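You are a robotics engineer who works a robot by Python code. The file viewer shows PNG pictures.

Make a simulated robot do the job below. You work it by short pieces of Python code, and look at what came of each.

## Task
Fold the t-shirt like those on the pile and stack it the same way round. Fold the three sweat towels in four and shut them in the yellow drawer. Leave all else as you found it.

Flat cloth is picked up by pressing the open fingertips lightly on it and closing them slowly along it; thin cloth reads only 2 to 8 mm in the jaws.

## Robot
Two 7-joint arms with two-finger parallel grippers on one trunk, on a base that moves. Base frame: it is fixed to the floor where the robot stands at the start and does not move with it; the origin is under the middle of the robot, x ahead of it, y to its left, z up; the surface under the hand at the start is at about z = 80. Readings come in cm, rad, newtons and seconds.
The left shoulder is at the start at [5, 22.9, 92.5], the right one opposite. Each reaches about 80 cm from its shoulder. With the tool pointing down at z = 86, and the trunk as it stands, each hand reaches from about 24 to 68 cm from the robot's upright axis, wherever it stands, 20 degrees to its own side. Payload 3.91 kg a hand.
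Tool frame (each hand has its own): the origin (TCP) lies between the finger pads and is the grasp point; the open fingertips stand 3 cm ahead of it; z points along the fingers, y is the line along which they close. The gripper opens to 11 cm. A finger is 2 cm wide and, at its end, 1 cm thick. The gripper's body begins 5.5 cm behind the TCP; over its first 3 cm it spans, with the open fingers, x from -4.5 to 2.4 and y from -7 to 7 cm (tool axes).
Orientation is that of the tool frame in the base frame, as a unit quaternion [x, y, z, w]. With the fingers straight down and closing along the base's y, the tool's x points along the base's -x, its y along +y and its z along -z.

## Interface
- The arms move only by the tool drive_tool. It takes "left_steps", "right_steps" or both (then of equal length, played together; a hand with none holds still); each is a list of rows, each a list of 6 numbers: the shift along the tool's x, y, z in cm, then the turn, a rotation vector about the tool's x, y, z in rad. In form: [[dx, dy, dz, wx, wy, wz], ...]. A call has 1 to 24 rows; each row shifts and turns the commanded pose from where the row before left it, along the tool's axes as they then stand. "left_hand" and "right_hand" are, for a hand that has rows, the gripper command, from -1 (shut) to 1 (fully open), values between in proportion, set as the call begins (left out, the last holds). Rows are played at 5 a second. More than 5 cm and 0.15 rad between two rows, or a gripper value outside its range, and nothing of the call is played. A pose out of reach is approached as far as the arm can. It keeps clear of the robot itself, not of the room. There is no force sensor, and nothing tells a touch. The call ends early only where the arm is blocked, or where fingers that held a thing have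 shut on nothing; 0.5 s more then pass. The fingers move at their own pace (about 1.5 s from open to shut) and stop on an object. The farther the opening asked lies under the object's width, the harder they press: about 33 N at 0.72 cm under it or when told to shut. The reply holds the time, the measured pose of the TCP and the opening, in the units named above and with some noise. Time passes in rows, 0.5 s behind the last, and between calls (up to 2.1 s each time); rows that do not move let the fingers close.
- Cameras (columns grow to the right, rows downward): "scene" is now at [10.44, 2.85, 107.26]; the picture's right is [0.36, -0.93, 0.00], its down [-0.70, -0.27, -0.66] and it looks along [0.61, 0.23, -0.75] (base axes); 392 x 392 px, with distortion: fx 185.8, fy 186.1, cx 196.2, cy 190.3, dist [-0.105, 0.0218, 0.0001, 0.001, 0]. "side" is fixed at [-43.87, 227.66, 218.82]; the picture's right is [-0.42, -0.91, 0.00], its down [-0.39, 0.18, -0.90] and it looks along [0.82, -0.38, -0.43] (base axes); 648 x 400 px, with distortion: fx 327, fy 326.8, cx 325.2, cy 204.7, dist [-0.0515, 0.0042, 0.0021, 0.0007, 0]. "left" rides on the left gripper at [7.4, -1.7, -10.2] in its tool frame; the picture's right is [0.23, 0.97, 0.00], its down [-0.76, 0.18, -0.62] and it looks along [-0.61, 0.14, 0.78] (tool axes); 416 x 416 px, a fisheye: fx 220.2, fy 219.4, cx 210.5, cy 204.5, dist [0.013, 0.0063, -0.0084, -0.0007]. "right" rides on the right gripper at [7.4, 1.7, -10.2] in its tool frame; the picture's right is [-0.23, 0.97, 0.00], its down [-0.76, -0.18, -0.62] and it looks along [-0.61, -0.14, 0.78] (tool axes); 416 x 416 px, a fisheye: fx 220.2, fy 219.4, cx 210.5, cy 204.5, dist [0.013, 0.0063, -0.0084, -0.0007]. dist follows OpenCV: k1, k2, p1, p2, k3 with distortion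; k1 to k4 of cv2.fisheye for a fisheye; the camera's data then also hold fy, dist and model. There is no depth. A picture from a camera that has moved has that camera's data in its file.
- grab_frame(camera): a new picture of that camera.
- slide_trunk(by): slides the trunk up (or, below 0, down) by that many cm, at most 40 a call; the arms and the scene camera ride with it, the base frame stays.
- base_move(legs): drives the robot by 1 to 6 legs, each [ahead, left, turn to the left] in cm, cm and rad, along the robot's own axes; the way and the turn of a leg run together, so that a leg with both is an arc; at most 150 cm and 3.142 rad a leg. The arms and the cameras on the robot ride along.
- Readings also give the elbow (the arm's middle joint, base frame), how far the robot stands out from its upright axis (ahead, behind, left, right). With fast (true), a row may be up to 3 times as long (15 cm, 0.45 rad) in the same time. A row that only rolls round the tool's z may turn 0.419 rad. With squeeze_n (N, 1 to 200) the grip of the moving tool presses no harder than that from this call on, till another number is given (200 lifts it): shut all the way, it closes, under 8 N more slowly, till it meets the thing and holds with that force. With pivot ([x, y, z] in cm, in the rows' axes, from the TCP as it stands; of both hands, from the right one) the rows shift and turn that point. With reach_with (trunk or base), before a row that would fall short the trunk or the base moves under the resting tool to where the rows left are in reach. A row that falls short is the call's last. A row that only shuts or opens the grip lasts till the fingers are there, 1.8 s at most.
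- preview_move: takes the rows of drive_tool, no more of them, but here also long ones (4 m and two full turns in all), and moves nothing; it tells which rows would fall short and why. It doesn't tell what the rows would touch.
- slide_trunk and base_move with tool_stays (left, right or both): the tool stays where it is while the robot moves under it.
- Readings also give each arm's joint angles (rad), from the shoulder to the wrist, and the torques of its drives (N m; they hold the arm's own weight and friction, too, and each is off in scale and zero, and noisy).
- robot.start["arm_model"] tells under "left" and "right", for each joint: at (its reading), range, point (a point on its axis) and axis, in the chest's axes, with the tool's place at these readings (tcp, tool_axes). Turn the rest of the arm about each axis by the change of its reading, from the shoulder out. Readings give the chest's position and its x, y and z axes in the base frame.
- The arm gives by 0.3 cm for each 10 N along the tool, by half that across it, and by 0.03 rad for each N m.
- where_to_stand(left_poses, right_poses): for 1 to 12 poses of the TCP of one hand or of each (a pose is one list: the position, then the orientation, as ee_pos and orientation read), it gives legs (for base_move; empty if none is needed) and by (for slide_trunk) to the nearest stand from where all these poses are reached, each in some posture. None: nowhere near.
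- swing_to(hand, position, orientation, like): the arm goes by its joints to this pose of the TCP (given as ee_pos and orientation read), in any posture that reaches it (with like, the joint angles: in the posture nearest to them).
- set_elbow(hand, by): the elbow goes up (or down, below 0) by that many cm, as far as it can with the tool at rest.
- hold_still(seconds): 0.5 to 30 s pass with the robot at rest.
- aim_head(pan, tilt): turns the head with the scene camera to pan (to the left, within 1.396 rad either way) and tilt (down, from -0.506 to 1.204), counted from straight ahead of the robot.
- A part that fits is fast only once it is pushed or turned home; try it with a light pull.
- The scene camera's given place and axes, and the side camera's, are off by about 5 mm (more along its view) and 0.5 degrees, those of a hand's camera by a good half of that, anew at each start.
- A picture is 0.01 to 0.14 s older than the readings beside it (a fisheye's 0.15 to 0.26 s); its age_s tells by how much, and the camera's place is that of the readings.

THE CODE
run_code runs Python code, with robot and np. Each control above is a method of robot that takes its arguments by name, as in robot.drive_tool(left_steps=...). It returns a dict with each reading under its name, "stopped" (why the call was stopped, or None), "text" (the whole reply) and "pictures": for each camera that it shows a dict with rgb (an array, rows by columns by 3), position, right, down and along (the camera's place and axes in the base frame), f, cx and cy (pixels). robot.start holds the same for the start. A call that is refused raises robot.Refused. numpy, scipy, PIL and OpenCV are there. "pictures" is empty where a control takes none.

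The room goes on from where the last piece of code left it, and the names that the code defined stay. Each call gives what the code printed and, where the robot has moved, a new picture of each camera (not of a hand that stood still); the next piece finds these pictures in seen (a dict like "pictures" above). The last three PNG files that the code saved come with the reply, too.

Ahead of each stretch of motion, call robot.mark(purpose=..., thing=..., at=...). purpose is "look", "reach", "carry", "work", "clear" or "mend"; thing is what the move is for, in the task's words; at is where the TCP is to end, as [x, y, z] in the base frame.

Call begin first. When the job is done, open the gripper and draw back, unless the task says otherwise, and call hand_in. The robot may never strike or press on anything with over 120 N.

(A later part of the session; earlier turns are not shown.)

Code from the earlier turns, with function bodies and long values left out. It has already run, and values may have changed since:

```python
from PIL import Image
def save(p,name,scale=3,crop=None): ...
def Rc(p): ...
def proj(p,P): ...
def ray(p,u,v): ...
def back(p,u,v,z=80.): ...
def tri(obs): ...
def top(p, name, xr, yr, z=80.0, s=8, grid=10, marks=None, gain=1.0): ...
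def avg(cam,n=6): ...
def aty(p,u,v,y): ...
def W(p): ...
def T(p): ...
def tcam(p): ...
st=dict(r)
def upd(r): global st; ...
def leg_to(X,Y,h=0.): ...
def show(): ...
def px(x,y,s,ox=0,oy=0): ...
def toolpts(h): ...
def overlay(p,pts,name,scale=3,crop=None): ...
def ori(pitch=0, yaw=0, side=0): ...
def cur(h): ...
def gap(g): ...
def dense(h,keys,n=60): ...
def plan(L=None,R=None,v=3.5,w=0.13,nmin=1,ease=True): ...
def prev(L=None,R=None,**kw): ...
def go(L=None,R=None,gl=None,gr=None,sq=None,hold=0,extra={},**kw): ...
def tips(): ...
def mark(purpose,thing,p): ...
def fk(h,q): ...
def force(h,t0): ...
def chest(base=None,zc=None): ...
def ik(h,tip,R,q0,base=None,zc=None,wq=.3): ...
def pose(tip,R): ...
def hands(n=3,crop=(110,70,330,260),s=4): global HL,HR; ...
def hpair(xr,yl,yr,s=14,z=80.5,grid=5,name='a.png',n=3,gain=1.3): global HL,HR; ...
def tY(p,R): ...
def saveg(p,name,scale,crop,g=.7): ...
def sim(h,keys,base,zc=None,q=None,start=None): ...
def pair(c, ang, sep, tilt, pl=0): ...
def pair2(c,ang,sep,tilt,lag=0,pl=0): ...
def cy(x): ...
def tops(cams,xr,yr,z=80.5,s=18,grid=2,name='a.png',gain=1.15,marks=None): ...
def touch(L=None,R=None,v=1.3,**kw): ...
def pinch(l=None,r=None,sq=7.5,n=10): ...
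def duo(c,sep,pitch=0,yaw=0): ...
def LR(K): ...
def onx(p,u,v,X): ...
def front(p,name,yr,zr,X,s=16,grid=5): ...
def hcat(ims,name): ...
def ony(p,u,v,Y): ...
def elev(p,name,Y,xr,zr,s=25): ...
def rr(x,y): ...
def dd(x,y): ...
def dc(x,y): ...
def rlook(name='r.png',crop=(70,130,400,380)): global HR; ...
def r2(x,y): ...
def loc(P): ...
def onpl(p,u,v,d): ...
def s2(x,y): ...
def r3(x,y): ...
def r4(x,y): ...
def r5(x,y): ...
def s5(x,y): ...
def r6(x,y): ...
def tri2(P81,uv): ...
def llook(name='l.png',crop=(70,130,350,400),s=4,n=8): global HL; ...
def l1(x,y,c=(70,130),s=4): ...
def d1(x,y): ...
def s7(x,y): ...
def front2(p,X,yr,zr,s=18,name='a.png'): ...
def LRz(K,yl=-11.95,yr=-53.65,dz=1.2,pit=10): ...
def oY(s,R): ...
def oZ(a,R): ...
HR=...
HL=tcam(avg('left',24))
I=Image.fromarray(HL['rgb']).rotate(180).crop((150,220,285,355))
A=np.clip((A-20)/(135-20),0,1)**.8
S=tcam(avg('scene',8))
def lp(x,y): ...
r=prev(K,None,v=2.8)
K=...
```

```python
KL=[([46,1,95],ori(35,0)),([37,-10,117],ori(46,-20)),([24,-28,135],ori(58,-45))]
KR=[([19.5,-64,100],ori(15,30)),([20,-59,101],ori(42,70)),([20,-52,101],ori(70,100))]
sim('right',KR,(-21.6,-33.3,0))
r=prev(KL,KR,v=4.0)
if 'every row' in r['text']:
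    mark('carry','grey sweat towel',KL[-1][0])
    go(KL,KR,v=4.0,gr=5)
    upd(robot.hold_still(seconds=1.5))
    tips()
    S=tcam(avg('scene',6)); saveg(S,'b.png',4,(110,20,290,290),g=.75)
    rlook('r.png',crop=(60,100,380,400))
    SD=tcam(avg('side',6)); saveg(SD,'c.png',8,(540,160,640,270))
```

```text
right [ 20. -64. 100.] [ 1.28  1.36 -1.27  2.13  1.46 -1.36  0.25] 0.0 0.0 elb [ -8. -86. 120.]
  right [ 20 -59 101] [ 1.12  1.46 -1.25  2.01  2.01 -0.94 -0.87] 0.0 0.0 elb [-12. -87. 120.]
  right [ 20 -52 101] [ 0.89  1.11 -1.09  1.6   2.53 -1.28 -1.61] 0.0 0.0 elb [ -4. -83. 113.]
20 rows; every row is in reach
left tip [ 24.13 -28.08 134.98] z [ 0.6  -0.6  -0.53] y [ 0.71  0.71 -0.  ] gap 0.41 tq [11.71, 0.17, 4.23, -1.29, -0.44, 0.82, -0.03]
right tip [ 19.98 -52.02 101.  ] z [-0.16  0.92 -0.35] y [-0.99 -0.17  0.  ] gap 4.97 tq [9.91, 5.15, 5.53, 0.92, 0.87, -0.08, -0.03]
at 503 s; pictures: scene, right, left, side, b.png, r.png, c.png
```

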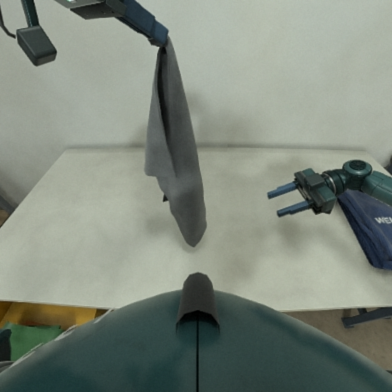

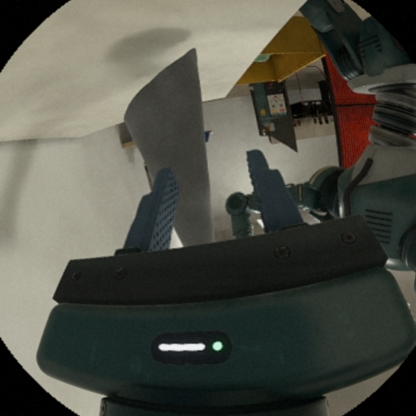

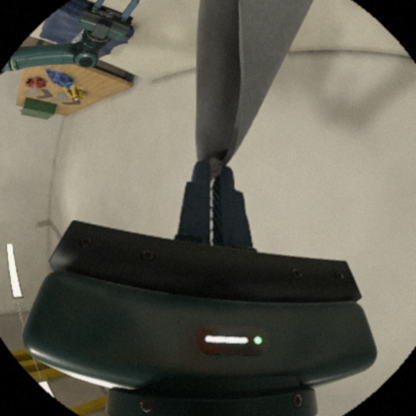

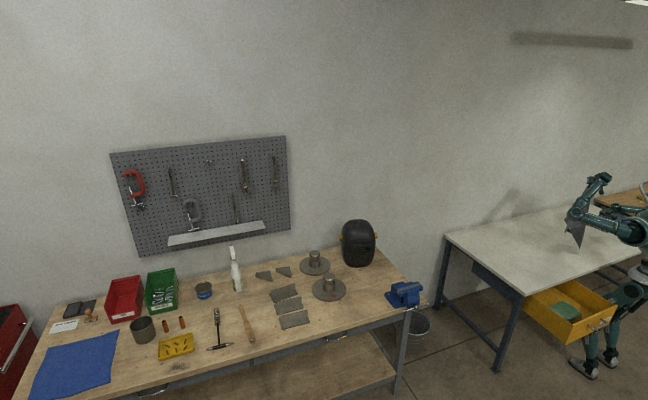

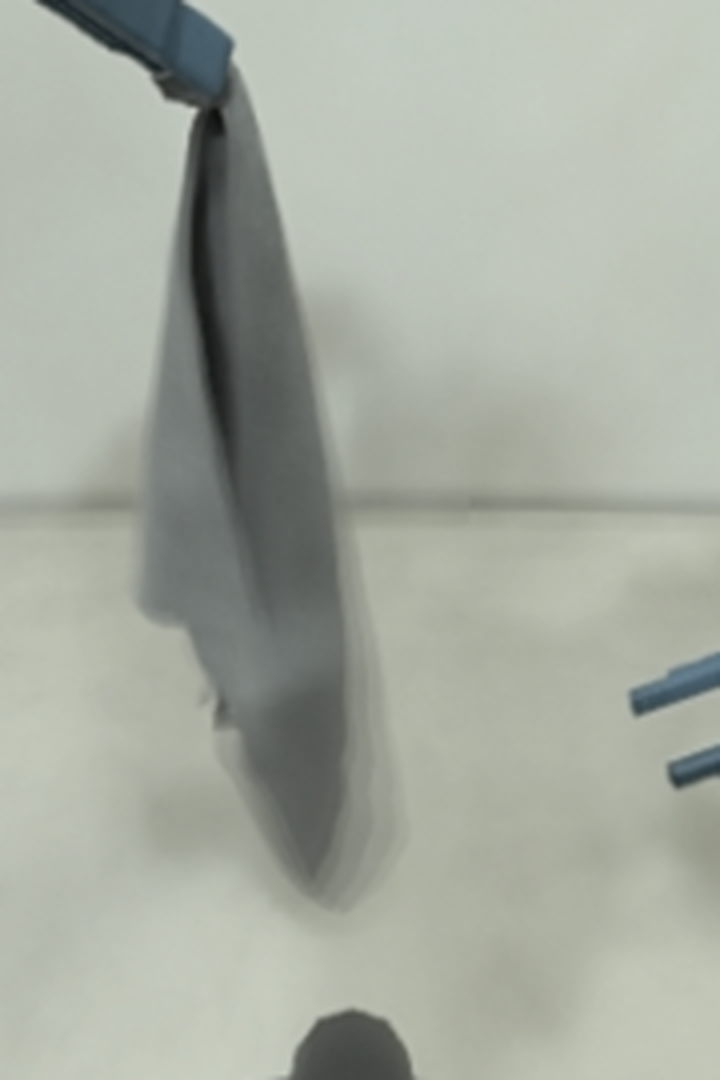

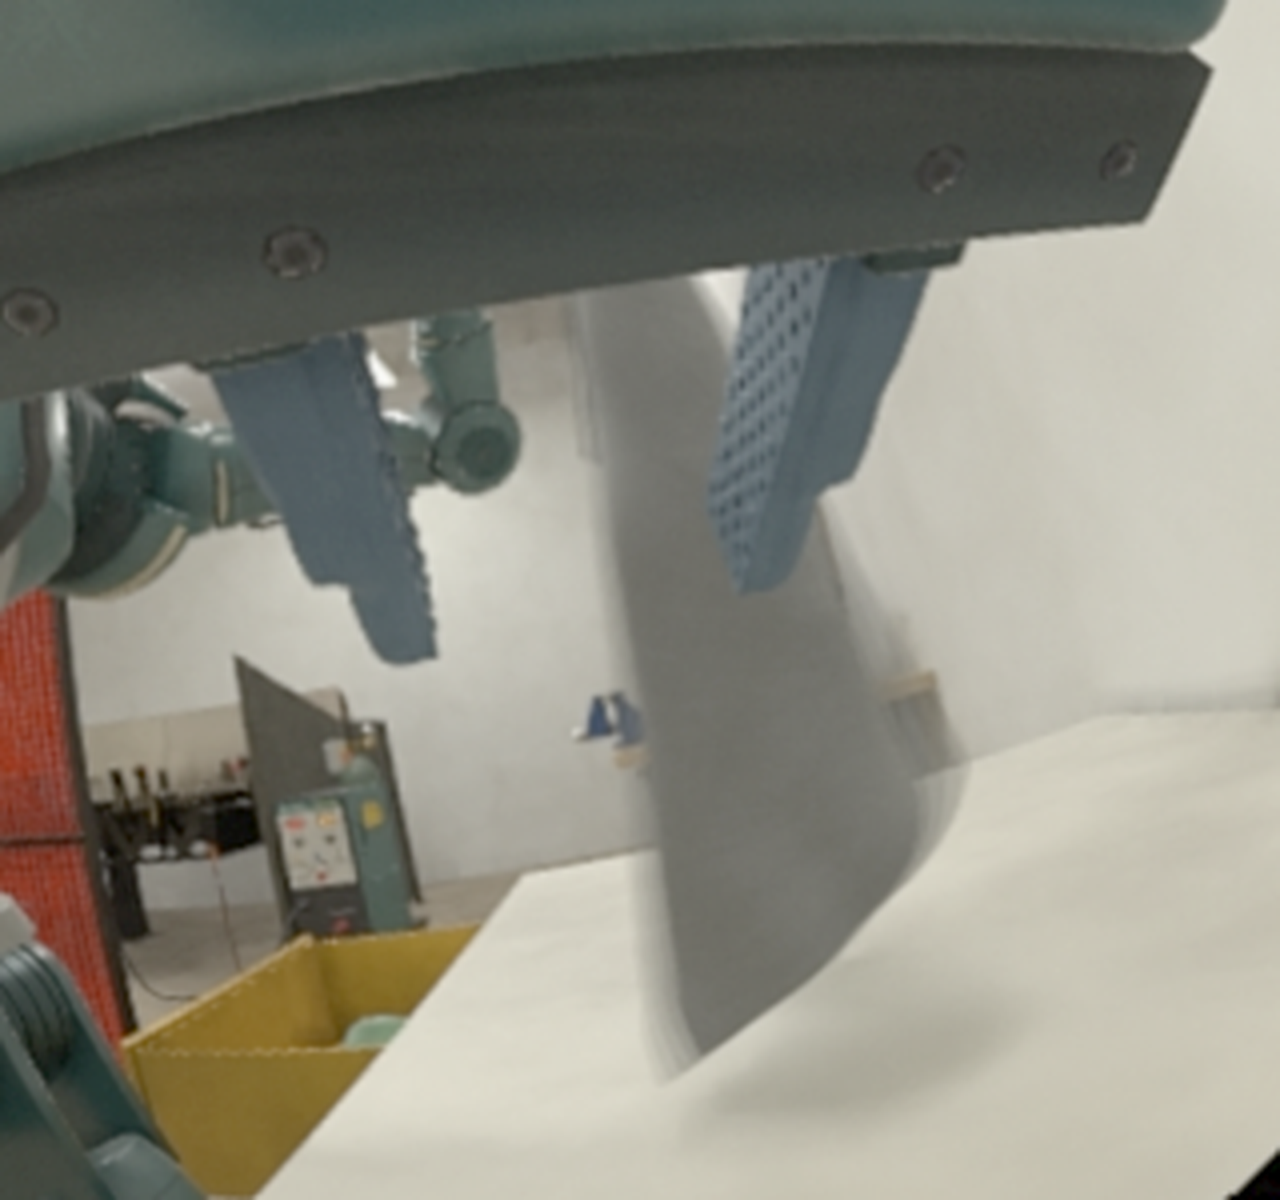

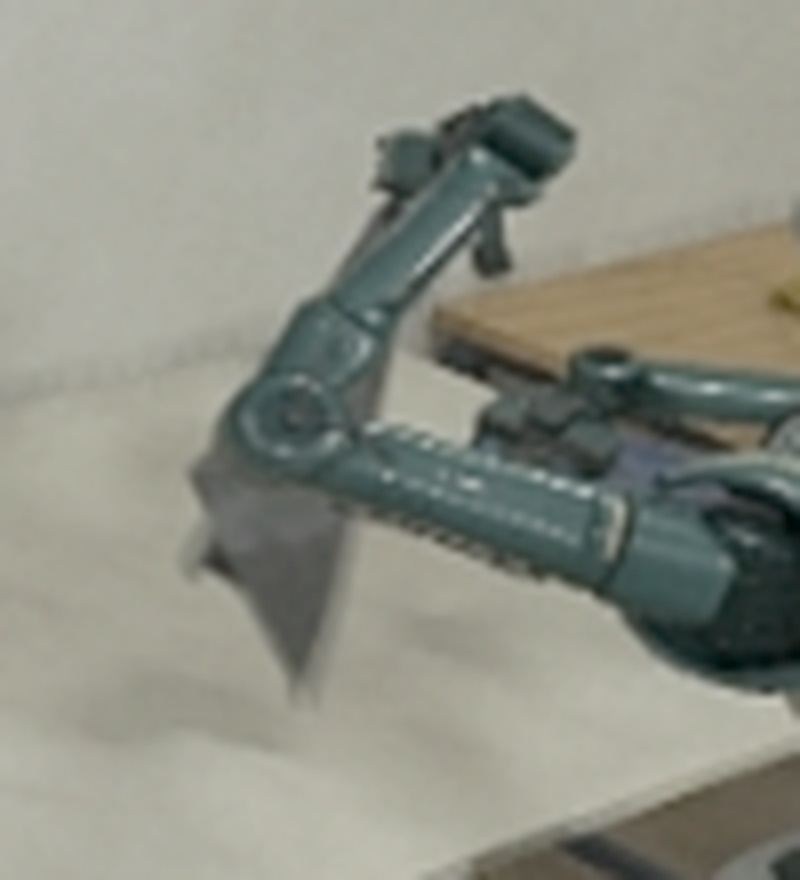

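```python
upd(robot.hold_still(seconds=4))
S=tcam(avg('scene',4)); saveg(S,'b.png',5,(130,20,230,270),g=.75)
rlook('r.png',crop=(160,150,330,400))
llook('l.png',crop=(100,200,300,416),s=5,n=4)
SD=tcam(avg('side',6))
```

```text
at 512 s; pictures: scene, side, b.png, r.png, l.png
```

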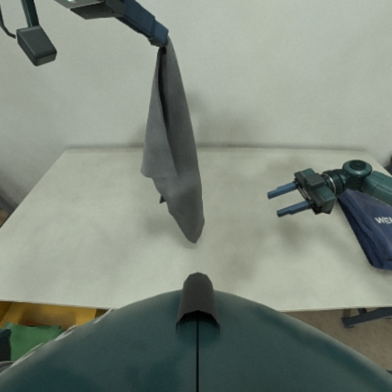

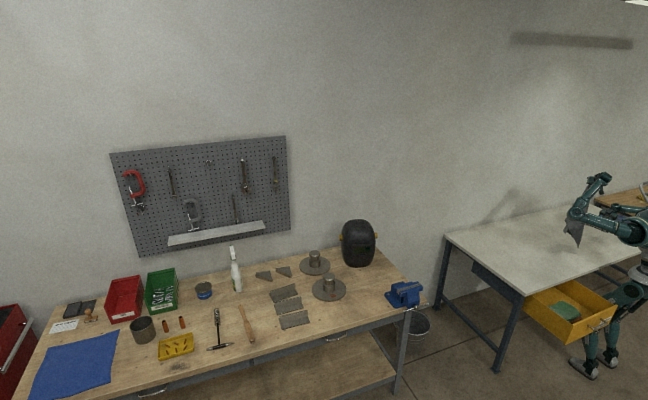

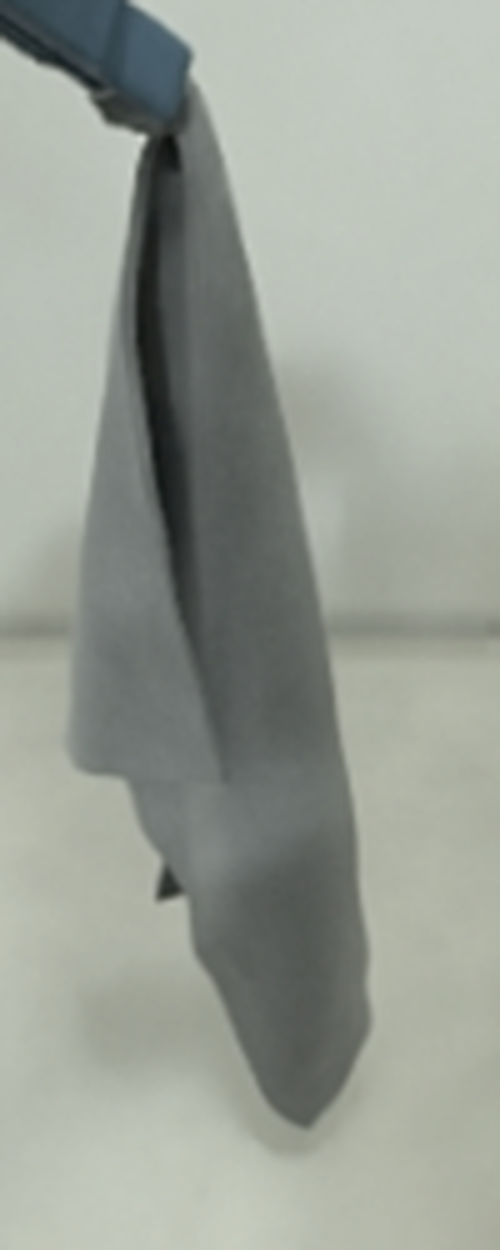

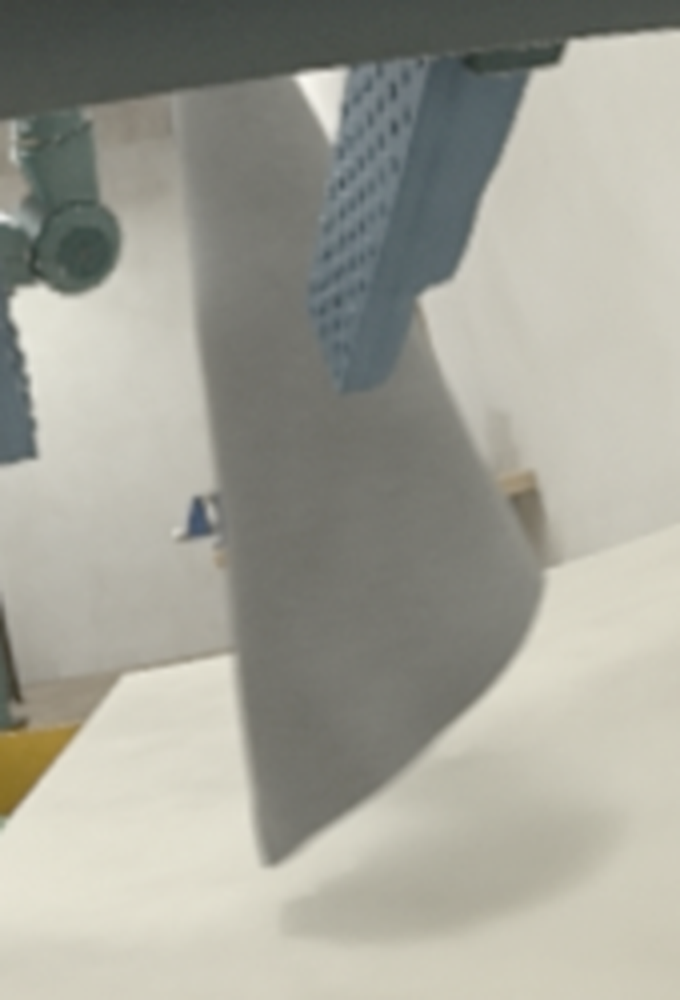

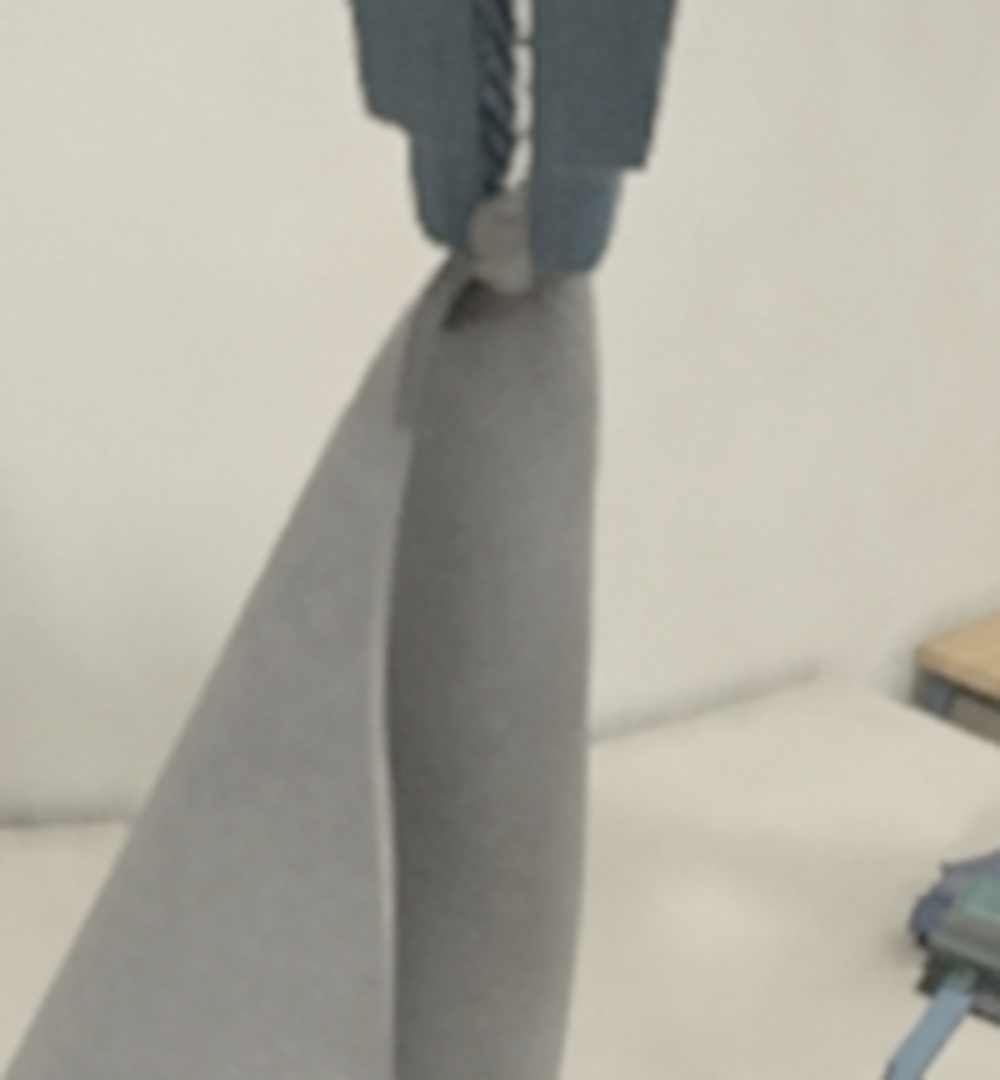

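```python
def rp(x,y,crop=(160,150),s=4): return (415.5-(crop[0]+x/s),415.5-(crop[1]+y/s))
def sp(x,y,crop=(130,20),s=5): return (crop[0]+x/s-.5,crop[1]+y/s-.5)
tipL=cur('left')[0]
P1,e=tri([(HR,*rp(268,865)),(S,*sp(305,1130))]); print('low',P1,e,np.linalg.norm(P1-tipL))
P2,e=tri([(HR,*rp(200,330)),(S,*sp(225,782))]); print('short',P2,e,np.linalg.norm(P2-tipL))
saveg(SD,'c.png',20,(555,205,595,255))
for z in (96,98,100,102,104):
    P=back(S,*sp(157,900),z); print(z,P.round(1),round(np.linalg.norm(P-tipL),1),((proj(SD,P)+.5-[555,205])*20).round(), ((415.5-proj(HR,P)-[160,150])*4).round())
print(((proj(SD,P1)+.5-[555,205])*20).round(),((proj(SD,P2)+.5-[555,205])*20).round())
I=Image.fromarray(HL['rgb']).rotate(180).crop((175,215,235,295)); A=np.asarray(I).astype(float); A=np.clip((A-15)/(130-15),0,1)**.7
Image.fromarray((255*A).astype(np.uint8)).resize((60*13,80*13),Image.LANCZOS).save('l.png')
saveg(S,'b.png',18,(140,20,185,75),g=.6)
```

```text
low [ 17.94624516 -31.42115674  83.43868635] [array([ 0.4, -0.3]), array([-0.1, -0.3])] 52.01463046670177
short [ 21.10771111 -28.04764339 107.84495021] [array([-3.6,  6.6]), array([-0.8,  5.9])] 27.299366008940222
96 [ 26.1 -22.8  96. ] 39.4 [227. 556.] [371. 528.]
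98 [ 24.3 -23.3  98. ] 37.3 [297. 530.] [328. 498.]
100 [ 22.6 -23.8 100. ] 35.3 [368. 503.] [284. 468.]
102 [ 20.8 -24.3 102. ] 33.4 [440. 476.] [239. 436.]
104 [ 19.  -24.8 104. ] 31.6 [513. 448.] [194. 403.]
[472. 901.] [549. 315.]
at 512 s; pictures: c.png, l.png, b.png
```

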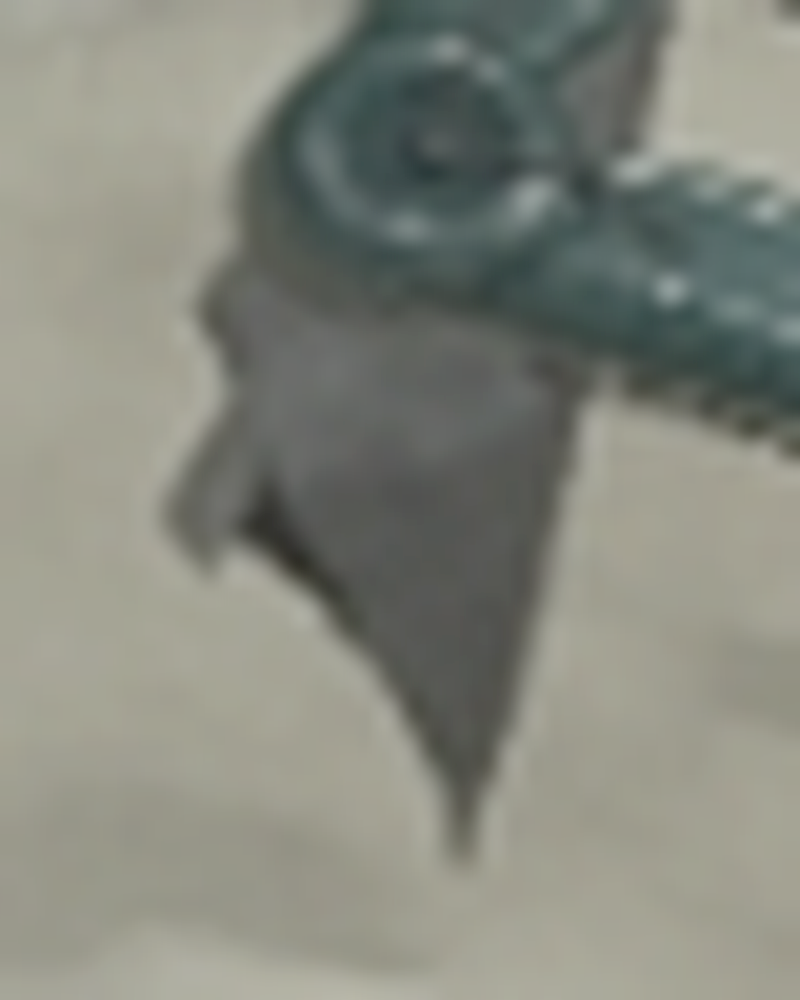

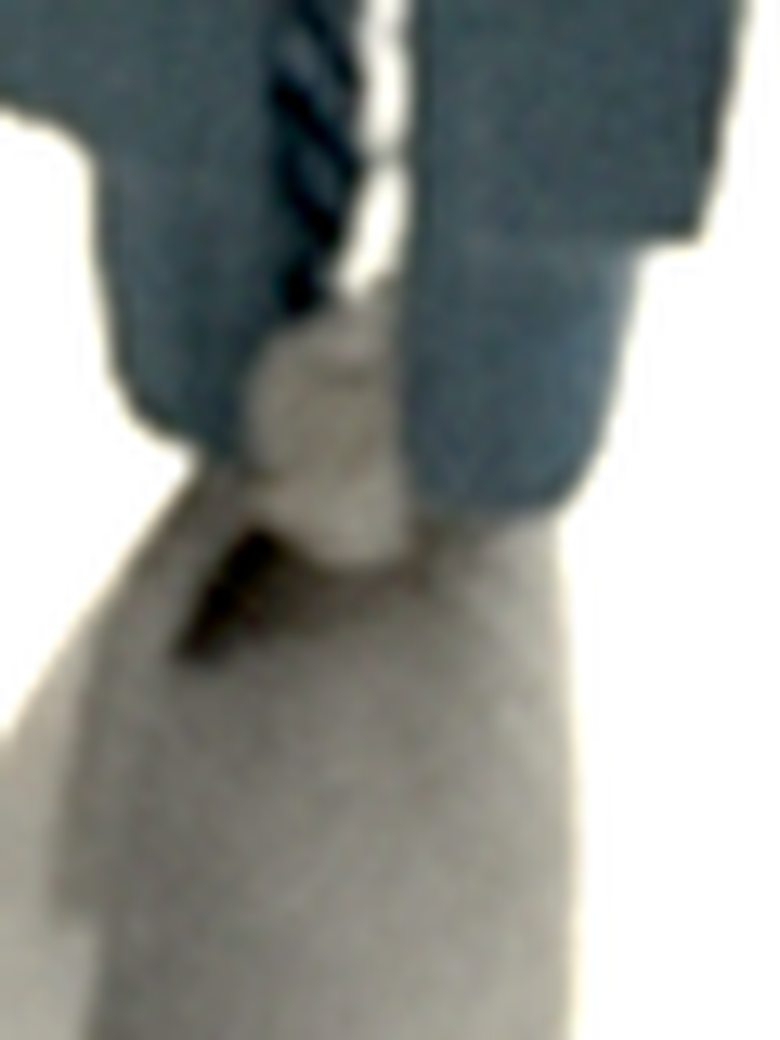

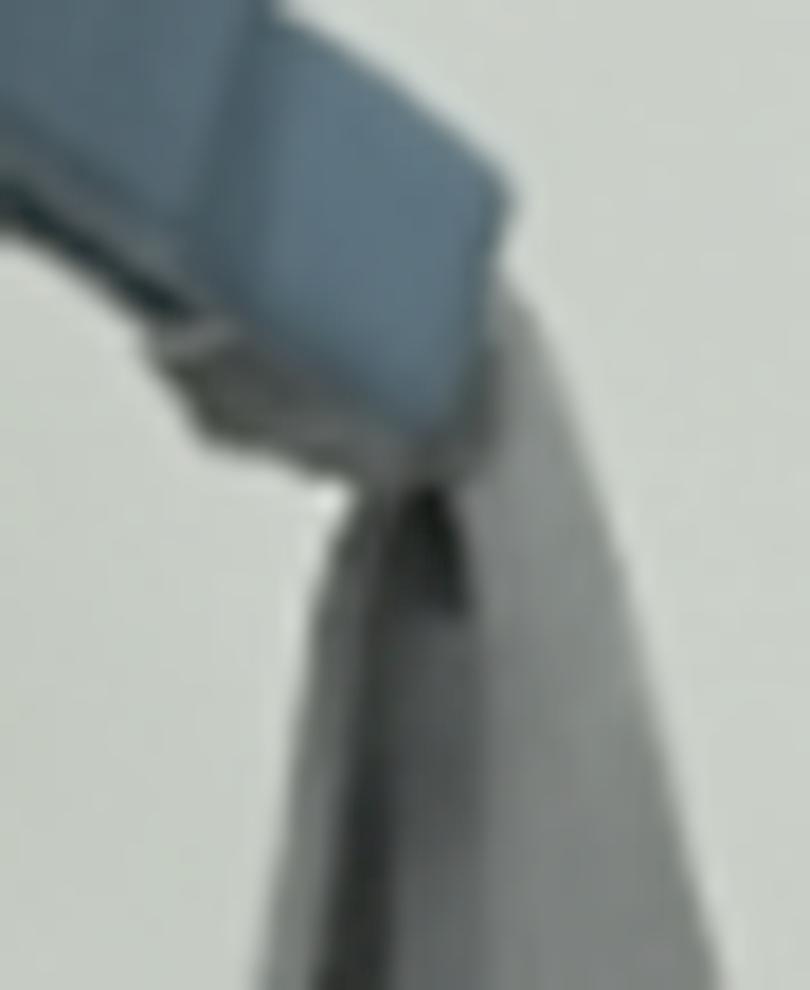

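```python
B0=(-21.6,-33.3,0)
print([j['range'] for j in robot.start['arm_model']['left']['joints']] if 'joints' in robot.start['arm_model']['left'] else robot.start['arm_model']['left'].keys())
KL=[([28,-26,136],ori(65,-12)),([32,-23,136],ori(70,22))]
KR=[([15,-43,100],ori(72,65)),([12,-30,98],ori(74,25))]
sim('left',KL,B0); q=sim('right',KR,B0)
sim('right',[([28,-18,96],ori(76,15)),([26,-30,104],ori(50,50)),([22,-52.5,113.5],ori(12,90))],B0,q=q)
r=prev(KL,KR,v=3.5)
```

```text
dict_keys(['at', 'range', 'point', 'axis', 'slides', 'tcp', 'tool_axes'])
  left [ 28 -26 136] [ 1.73  0.47 -0.88  2.01  0.91 -1.79  1.01] 0.0 0.0 elb [ 11.   2. 128.]
  left [ 32 -23 136] [ 2.06  0.35 -1.41  1.77  0.83 -1.95  1.48] 0.0 0.0 elb [ 10.  -2. 136.]
  right [ 15 -43 100] [ 0.97  1.34 -1.56  2.32  2.56 -0.06 -1.52] 0.0 0.0 elb [ -9. -86. 117.]
  right [ 12 -30  98] [ 0.46  0.45 -1.55  2.37  2.43  1.4  -1.97] 0.0 0.0 elb [ -4. -68.  96.]
  right [ 28 -18  96] [ 0.65 -0.04 -1.37  1.59  2.53  1.25 -1.85] 0.0 0.0 elb [  2. -53.  98.]
  right [ 26 -30 104] [ 0.29 -0.13 -0.79  2.13  2.8   1.5  -2.94] 3.96 0.498 elb [ -6. -51.  93.]
  right [ 22. -52. 114.] [ 2.57  0.66 -2.51  1.81  2.45 -1.15 -0.95] 0.0 0.0 elb [ -2. -74. 142.]
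12 rows; right hand would fall short: row 11, 12 (row 11: the arm would meet the robot's body; short by 1.5 cm and 0.07 rad; the last pose is in reach with the trunk moved by 5.0 cm; with reach_with the robot looks for a place from which the rows are in reach)
at 512 s; pictures: scene, side
```

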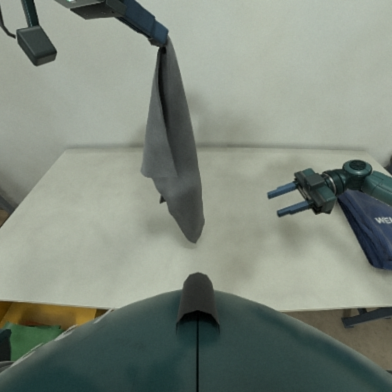

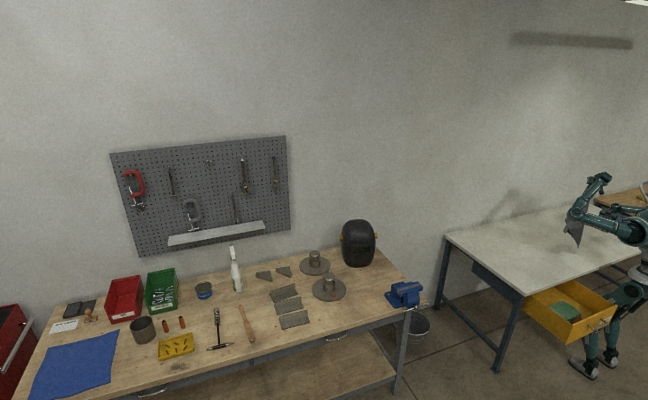

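```python
print(np.round(robot.start['arm_model']['left']['range'],2).tolist()); print(np.round(robot.start['arm_model']['right']['range'],2).tolist())
print(np.round(st['left_joint angles'],2),np.round(st['right_joint angles'],2))
for tipL,yw,pt in (([35,-12,136],55,78),([35,-16,136],45,78),([33,-6,136],65,80)):
    KL=[([30,-23,136],ori(68,0)),(tipL,ori(pt,yw))]
    KR=[([19,-40,100],ori(72,80)),([20,-28,98],ori(74,52))]
    r=prev(KL,KR,v=3.5)
r=prev(None,[([19,-40,100],ori(72,80)),([20,-26,98],ori(74,50)),([30,-11,96],ori(76,45)),([27,-25,112],ori(60,65)),([24,-37,135],ori(58,90))],v=4.5,w=.14)
sim('right',[([19,-40,100],ori(72,80)),([20,-26,98],ori(74,50)),([30,-11,96],ori(76,45)),([27,-25,112],ori(60,65)),([24,-37,135],ori(58,90))],B0)
```

```text
[[-1.15, 2.97], [-0.4, 2.57], [-2.57, 2.57], [0.03, 2.51], [-2.86, 2.86], [-2.01, 2.01], [-3.0, 3.0]]
[[-1.15, 2.97], [-0.4, 2.57], [-2.57, 2.57], [0.03, 2.51], [-2.86, 2.86], [-2.01, 2.01], [-3.0, 3.0]]
[ 1.61  0.58 -0.68  1.97  1.39 -1.55  0.55] [ 0.99  1.13 -1.23  1.61  2.58 -1.25 -1.65]
15 rows; every row is in reach
14 rows; every row is in reach
17 rows; every row is in reach
23 rows; every row is in reach
  right [ 19 -40 100] [ 0.96  1.11 -1.37  2.03  2.43 -0.46 -1.37] 0.0 0.0 elb [ -4. -83. 113.]
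  right [ 20 -26  98] [ 1.11  0.59 -1.78  2.16  2.8   0.78 -1.64] 0.0 0.0 elb [  7. -72. 110.]
  right [ 30 -11  96] [ 1.14  0.03 -1.76  1.45  2.8   0.71 -1.47] 0.11 0.017 elb [ 11. -55. 109.]
  right [ 27 -25 112] [ 2.21  0.35 -2.3   1.92  2.8   0.08 -0.7 ] 0.0 0.0 elb [  8. -65. 139.]
  right [ 24 -37 135] [ 2.27  0.71 -1.8   1.49  2.8  -1.12 -0.85] 0.0 0.0 elb [  3. -75. 138.]
at 512 s; pictures: scene, side
```

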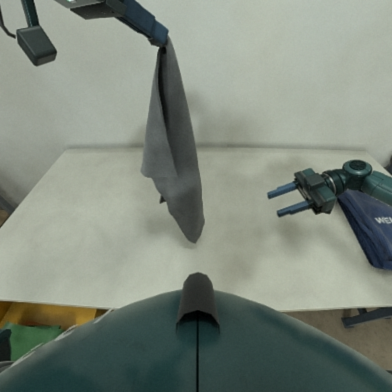

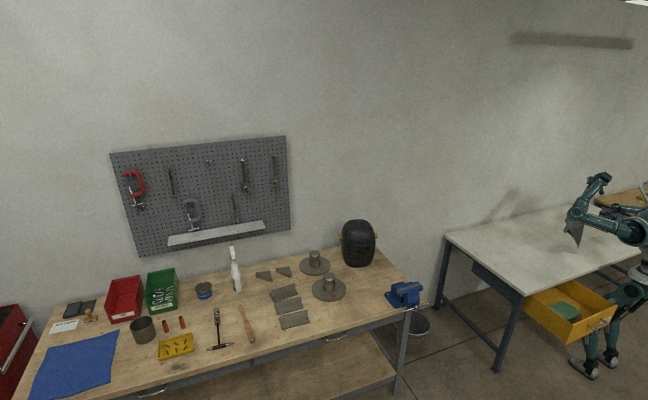

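```python
KL=[([30,-22,136],ori(68,5)),([34,-14,136],ori(76,55))]
KR=[([19,-42,100],ori(72,80)),([20,-30,98.5],ori(74,56))]
r=prev(KL,KR,v=2.5,w=.1)
if 'every row' in r['text']:
    mark('reach','grey sweat towel',KR[-1][0])
    go(KL,KR,v=2.5,w=.1)
    upd(robot.hold_still(seconds=4))
    tips()
    S=tcam(avg('scene',4)); saveg(S,'b.png',5,(90,20,230,270),g=.75)
    rlook('r.png',crop=(130,150,330,400))
    SD=tcam(avg('side',6)); saveg(SD,'c.png',10,(525,165,605,265))
```

```text
19 rows; every row is in reach
left tip [ 34.03 -14.03 136.01] z [ 0.56  0.8  -0.24] y [-0.82  0.57  0.01] gap 0.39 tq [13.11, 1.83, 3.67, -3.55, -0.95, -0.28, 0.03]
right tip [ 19.82 -30.05  98.5 ] z [ 0.53  0.8  -0.28] y [-0.83  0.55 -0.  ] gap 4.97 tq [9.8, 0.79, 5.25, 2.12, -0.47, 0.3, 0.02]
at 521 s; pictures: scene, right, left, side, b.png, r.png, c.png
```

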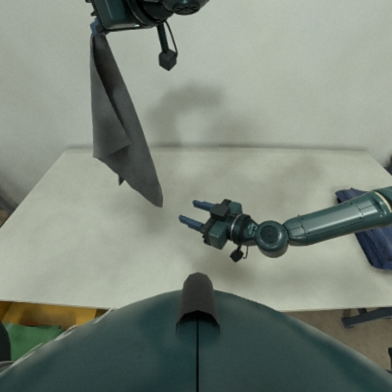

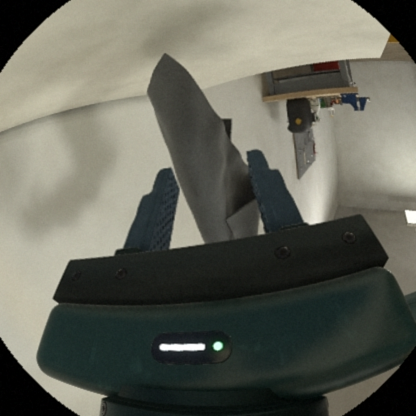

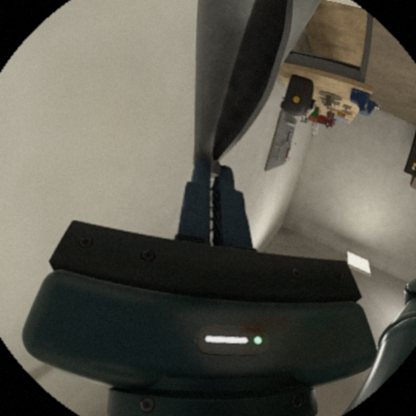

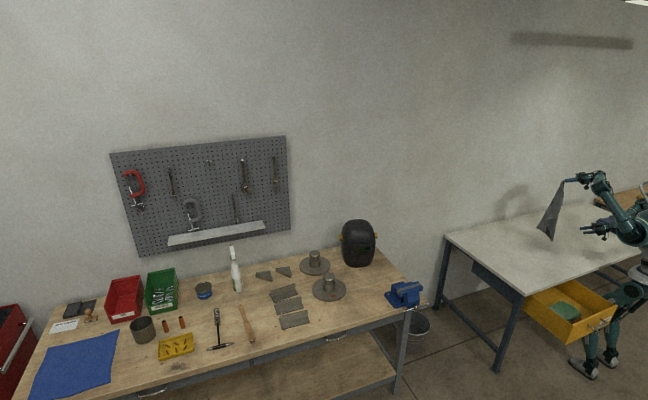

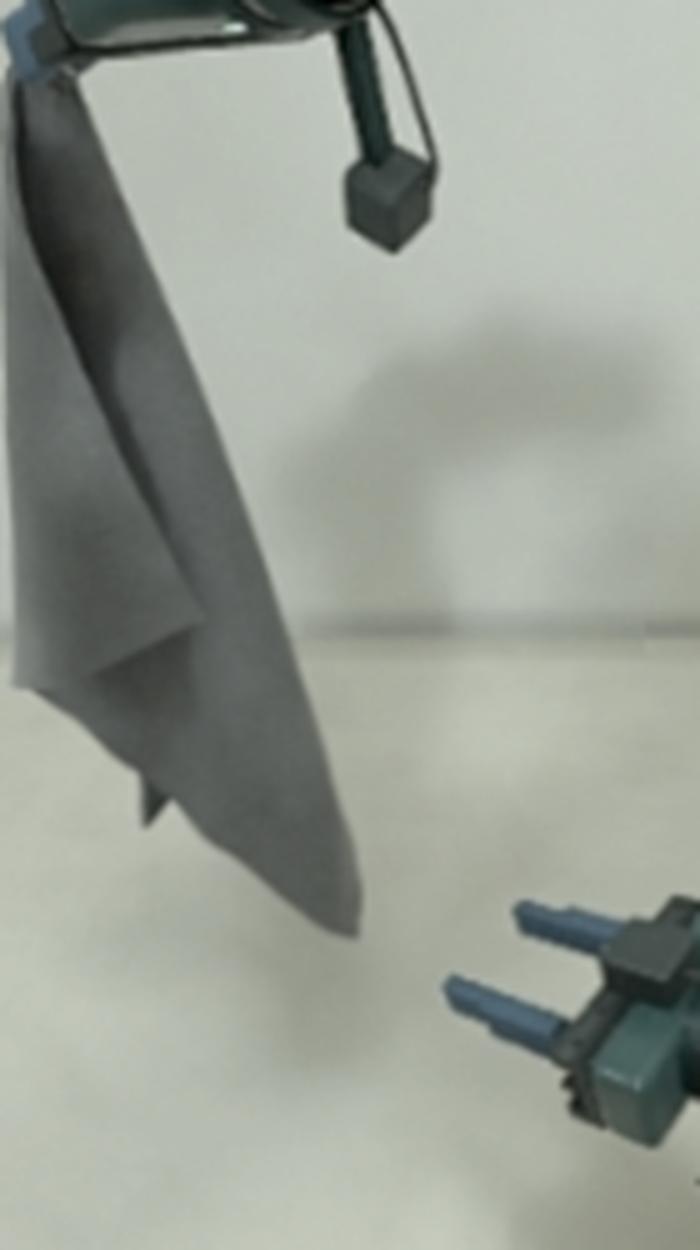

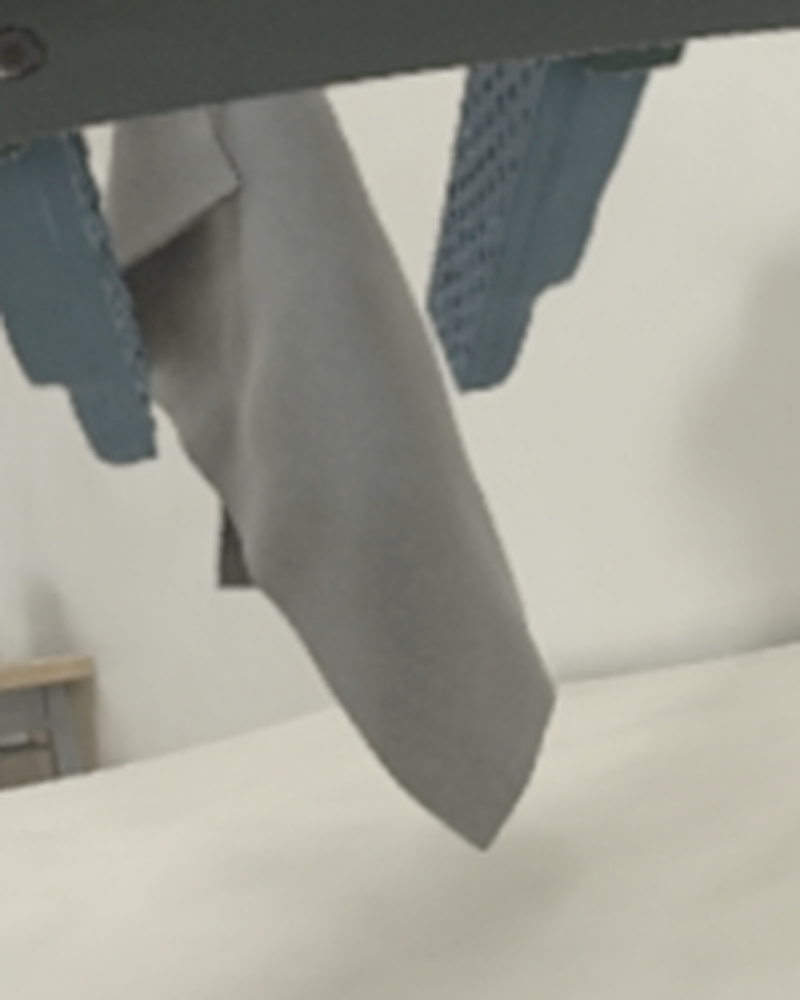

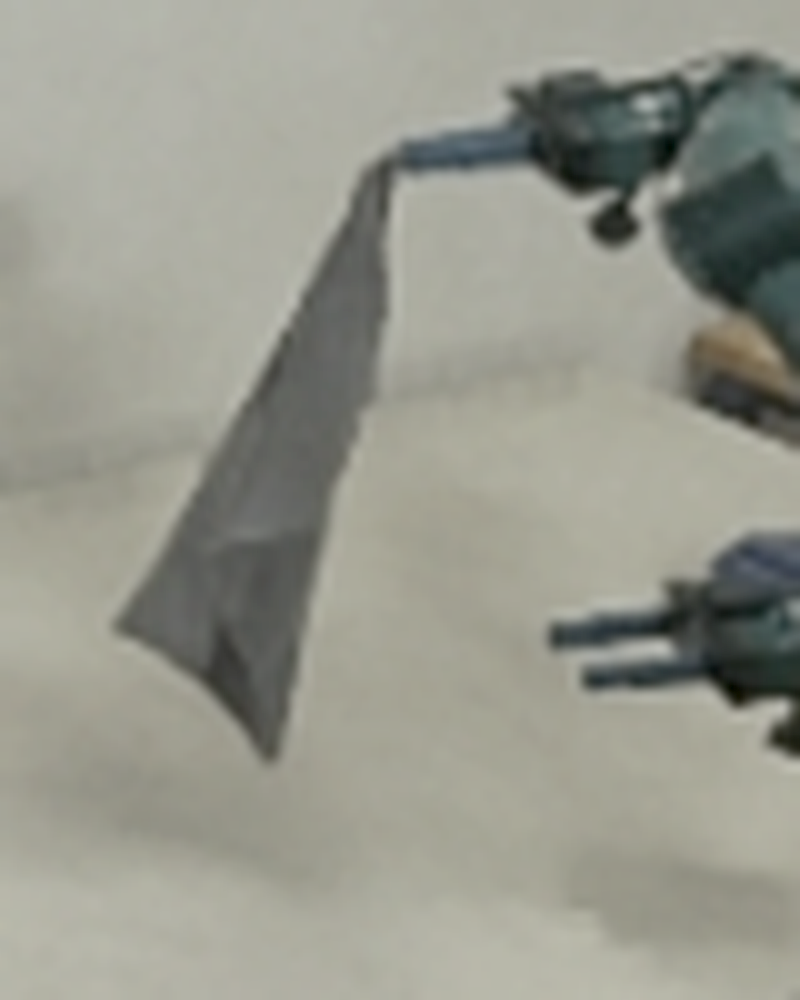

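```python
tipL=cur('left')[0]
def dp(x,y,crop=(525,165),s=10): return (crop[0]+x/s-.5-0,crop[1]+y/s-.5)
cS=(90,20); cR=(130,150)
for n,a,b,c in (('D',(145,828),(220,586),(115,627)),('C',(355,938),(485,850),(272,765)),('B',(205,622),(238,185),None),('bulge L',(14,685),None,(320,540)),('bulge R',(362,890),(555,695),None)):
    o=[(S,*sp(*a,cS))]
    if b: o.append((HR,*rp(*b,cR)))
    if c: o.append((SD,*(np.array(dp(*c))+[1,-.5]*np.array([-1,-1]))))
    P,e=tri(o); print(n,P.round(1),e,round(np.linalg.norm(P-tipL),1))
    if b and c:
        P,e=tri(o[:2]); print('   ',P.round(1),e,((proj(SD,P)+.5-[525,165])*10).round())
llook('l.png',crop=(90,200,300,416),s=5,n=4)
```

```text
D [35.8 -4.8 95.6] [array([-5.8, -6.3]), array([-9.9,  0.3]), array([3. , 3.4])] 41.5
    [31.9 -7.9 96. ] [array([-0.5,  0.9]), array([-1.5,  1.2])] [211. 678.]
C [ 32.5 -19.8  84.5] [array([-1. ,  0.2]), array([-3.3,  2. ]), array([0.3, 0.4])] 51.9
    [ 32.  -20.1  84.7] [array([-0.5,  0.9]), array([-2.1,  1.9])] [275. 774.]
B [ 31.3 -16.  111.6] [array([-0.8,  0.7]), array([-1.3,  1.1])] 24.6
bulge L [ 27.6  -6.6 110.2] [array([0. , 1.6]), array([-0.1, -0.5])] 27.6
bulge R [ 34.  -21.6  89. ] [array([ 1.4, -1.5]), array([ 4.2, -3.3])] 47.6
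at 521 s; pictures: l.png
```

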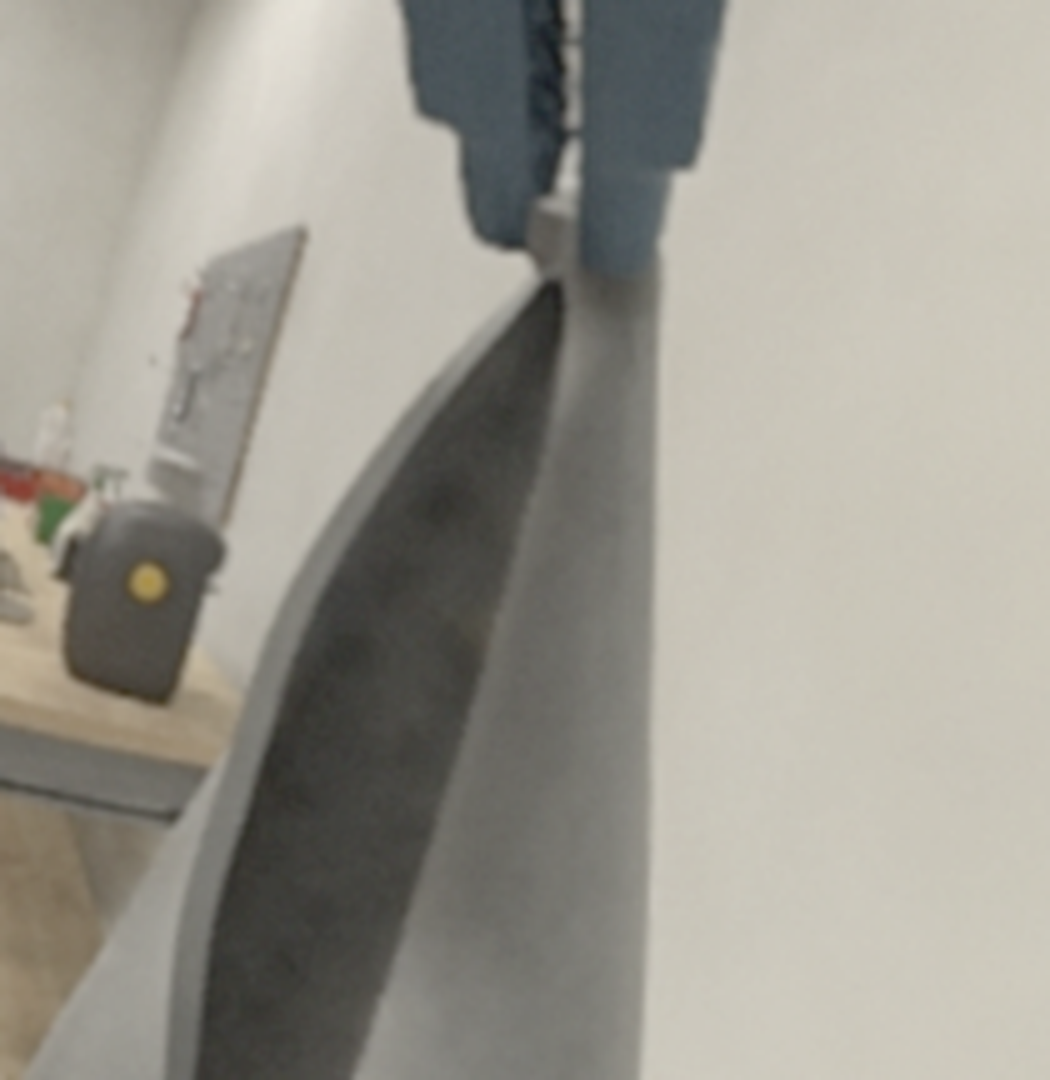

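```python
from scipy.interpolate import interp1d
def match(pa,A,pb,Bc,n=200):
    Bc=np.array(Bc,float); t=np.linspace(0,len(Bc)-1,n); Bi=np.stack([np.interp(t,np.arange(len(Bc)),Bc[:,j]) for j in (0,1)],1)
    out=[]
    for a in A:
        best=min(((sum(np.linalg.norm(x) for x in e),P) for P,e in (tri([(pa,*a),(pb,*b)]) for b in Bi)),key=lambda x:x[0])
        out.append(best[1]); print(best[1].round(1),round(best[0],1))
    return np.array(out)
A=[sp(*p,cS) for p in [(320,925),(270,885),(210,838),(175,800),(138,768),(80,722)]]
Bc=[rp(*p,cR) for p in [(485,850),(400,785),(330,680),(290,615),(255,580),(235,520),(215,480),(185,440),(160,400),(140,370)]]
E=match(S,A,HR,Bc)
saveg(SD,'c.png',22,(530,208,566,246),g=.55)
I=Image.fromarray(HR['rgb']).rotate(180).crop((160,240,230,330)); A_=np.asarray(I).astype(float); A_=np.clip((A_-15)/(150-15),0,1)**.6
Image.fromarray((255*A_).astype(np.uint8)).resize((70*11,90*11),Image.LANCZOS).save('r.png')
saveg(S,'b.png',18,(100,155,150,205),g=.6)
```

```text
[ 26.5 -20.   93.2] 0.0
[ 26.6 -17.6  96.8] 0.0
[ 29.1 -13.7  98.3] 0.0
[ 26.3 -13.8 103.9] 0.1
[ 27.6 -11.6 104.9] 1.5
[ 30.1  -7.7 106. ] 2.6
at 521 s; pictures: c.png, r.png, b.png
```

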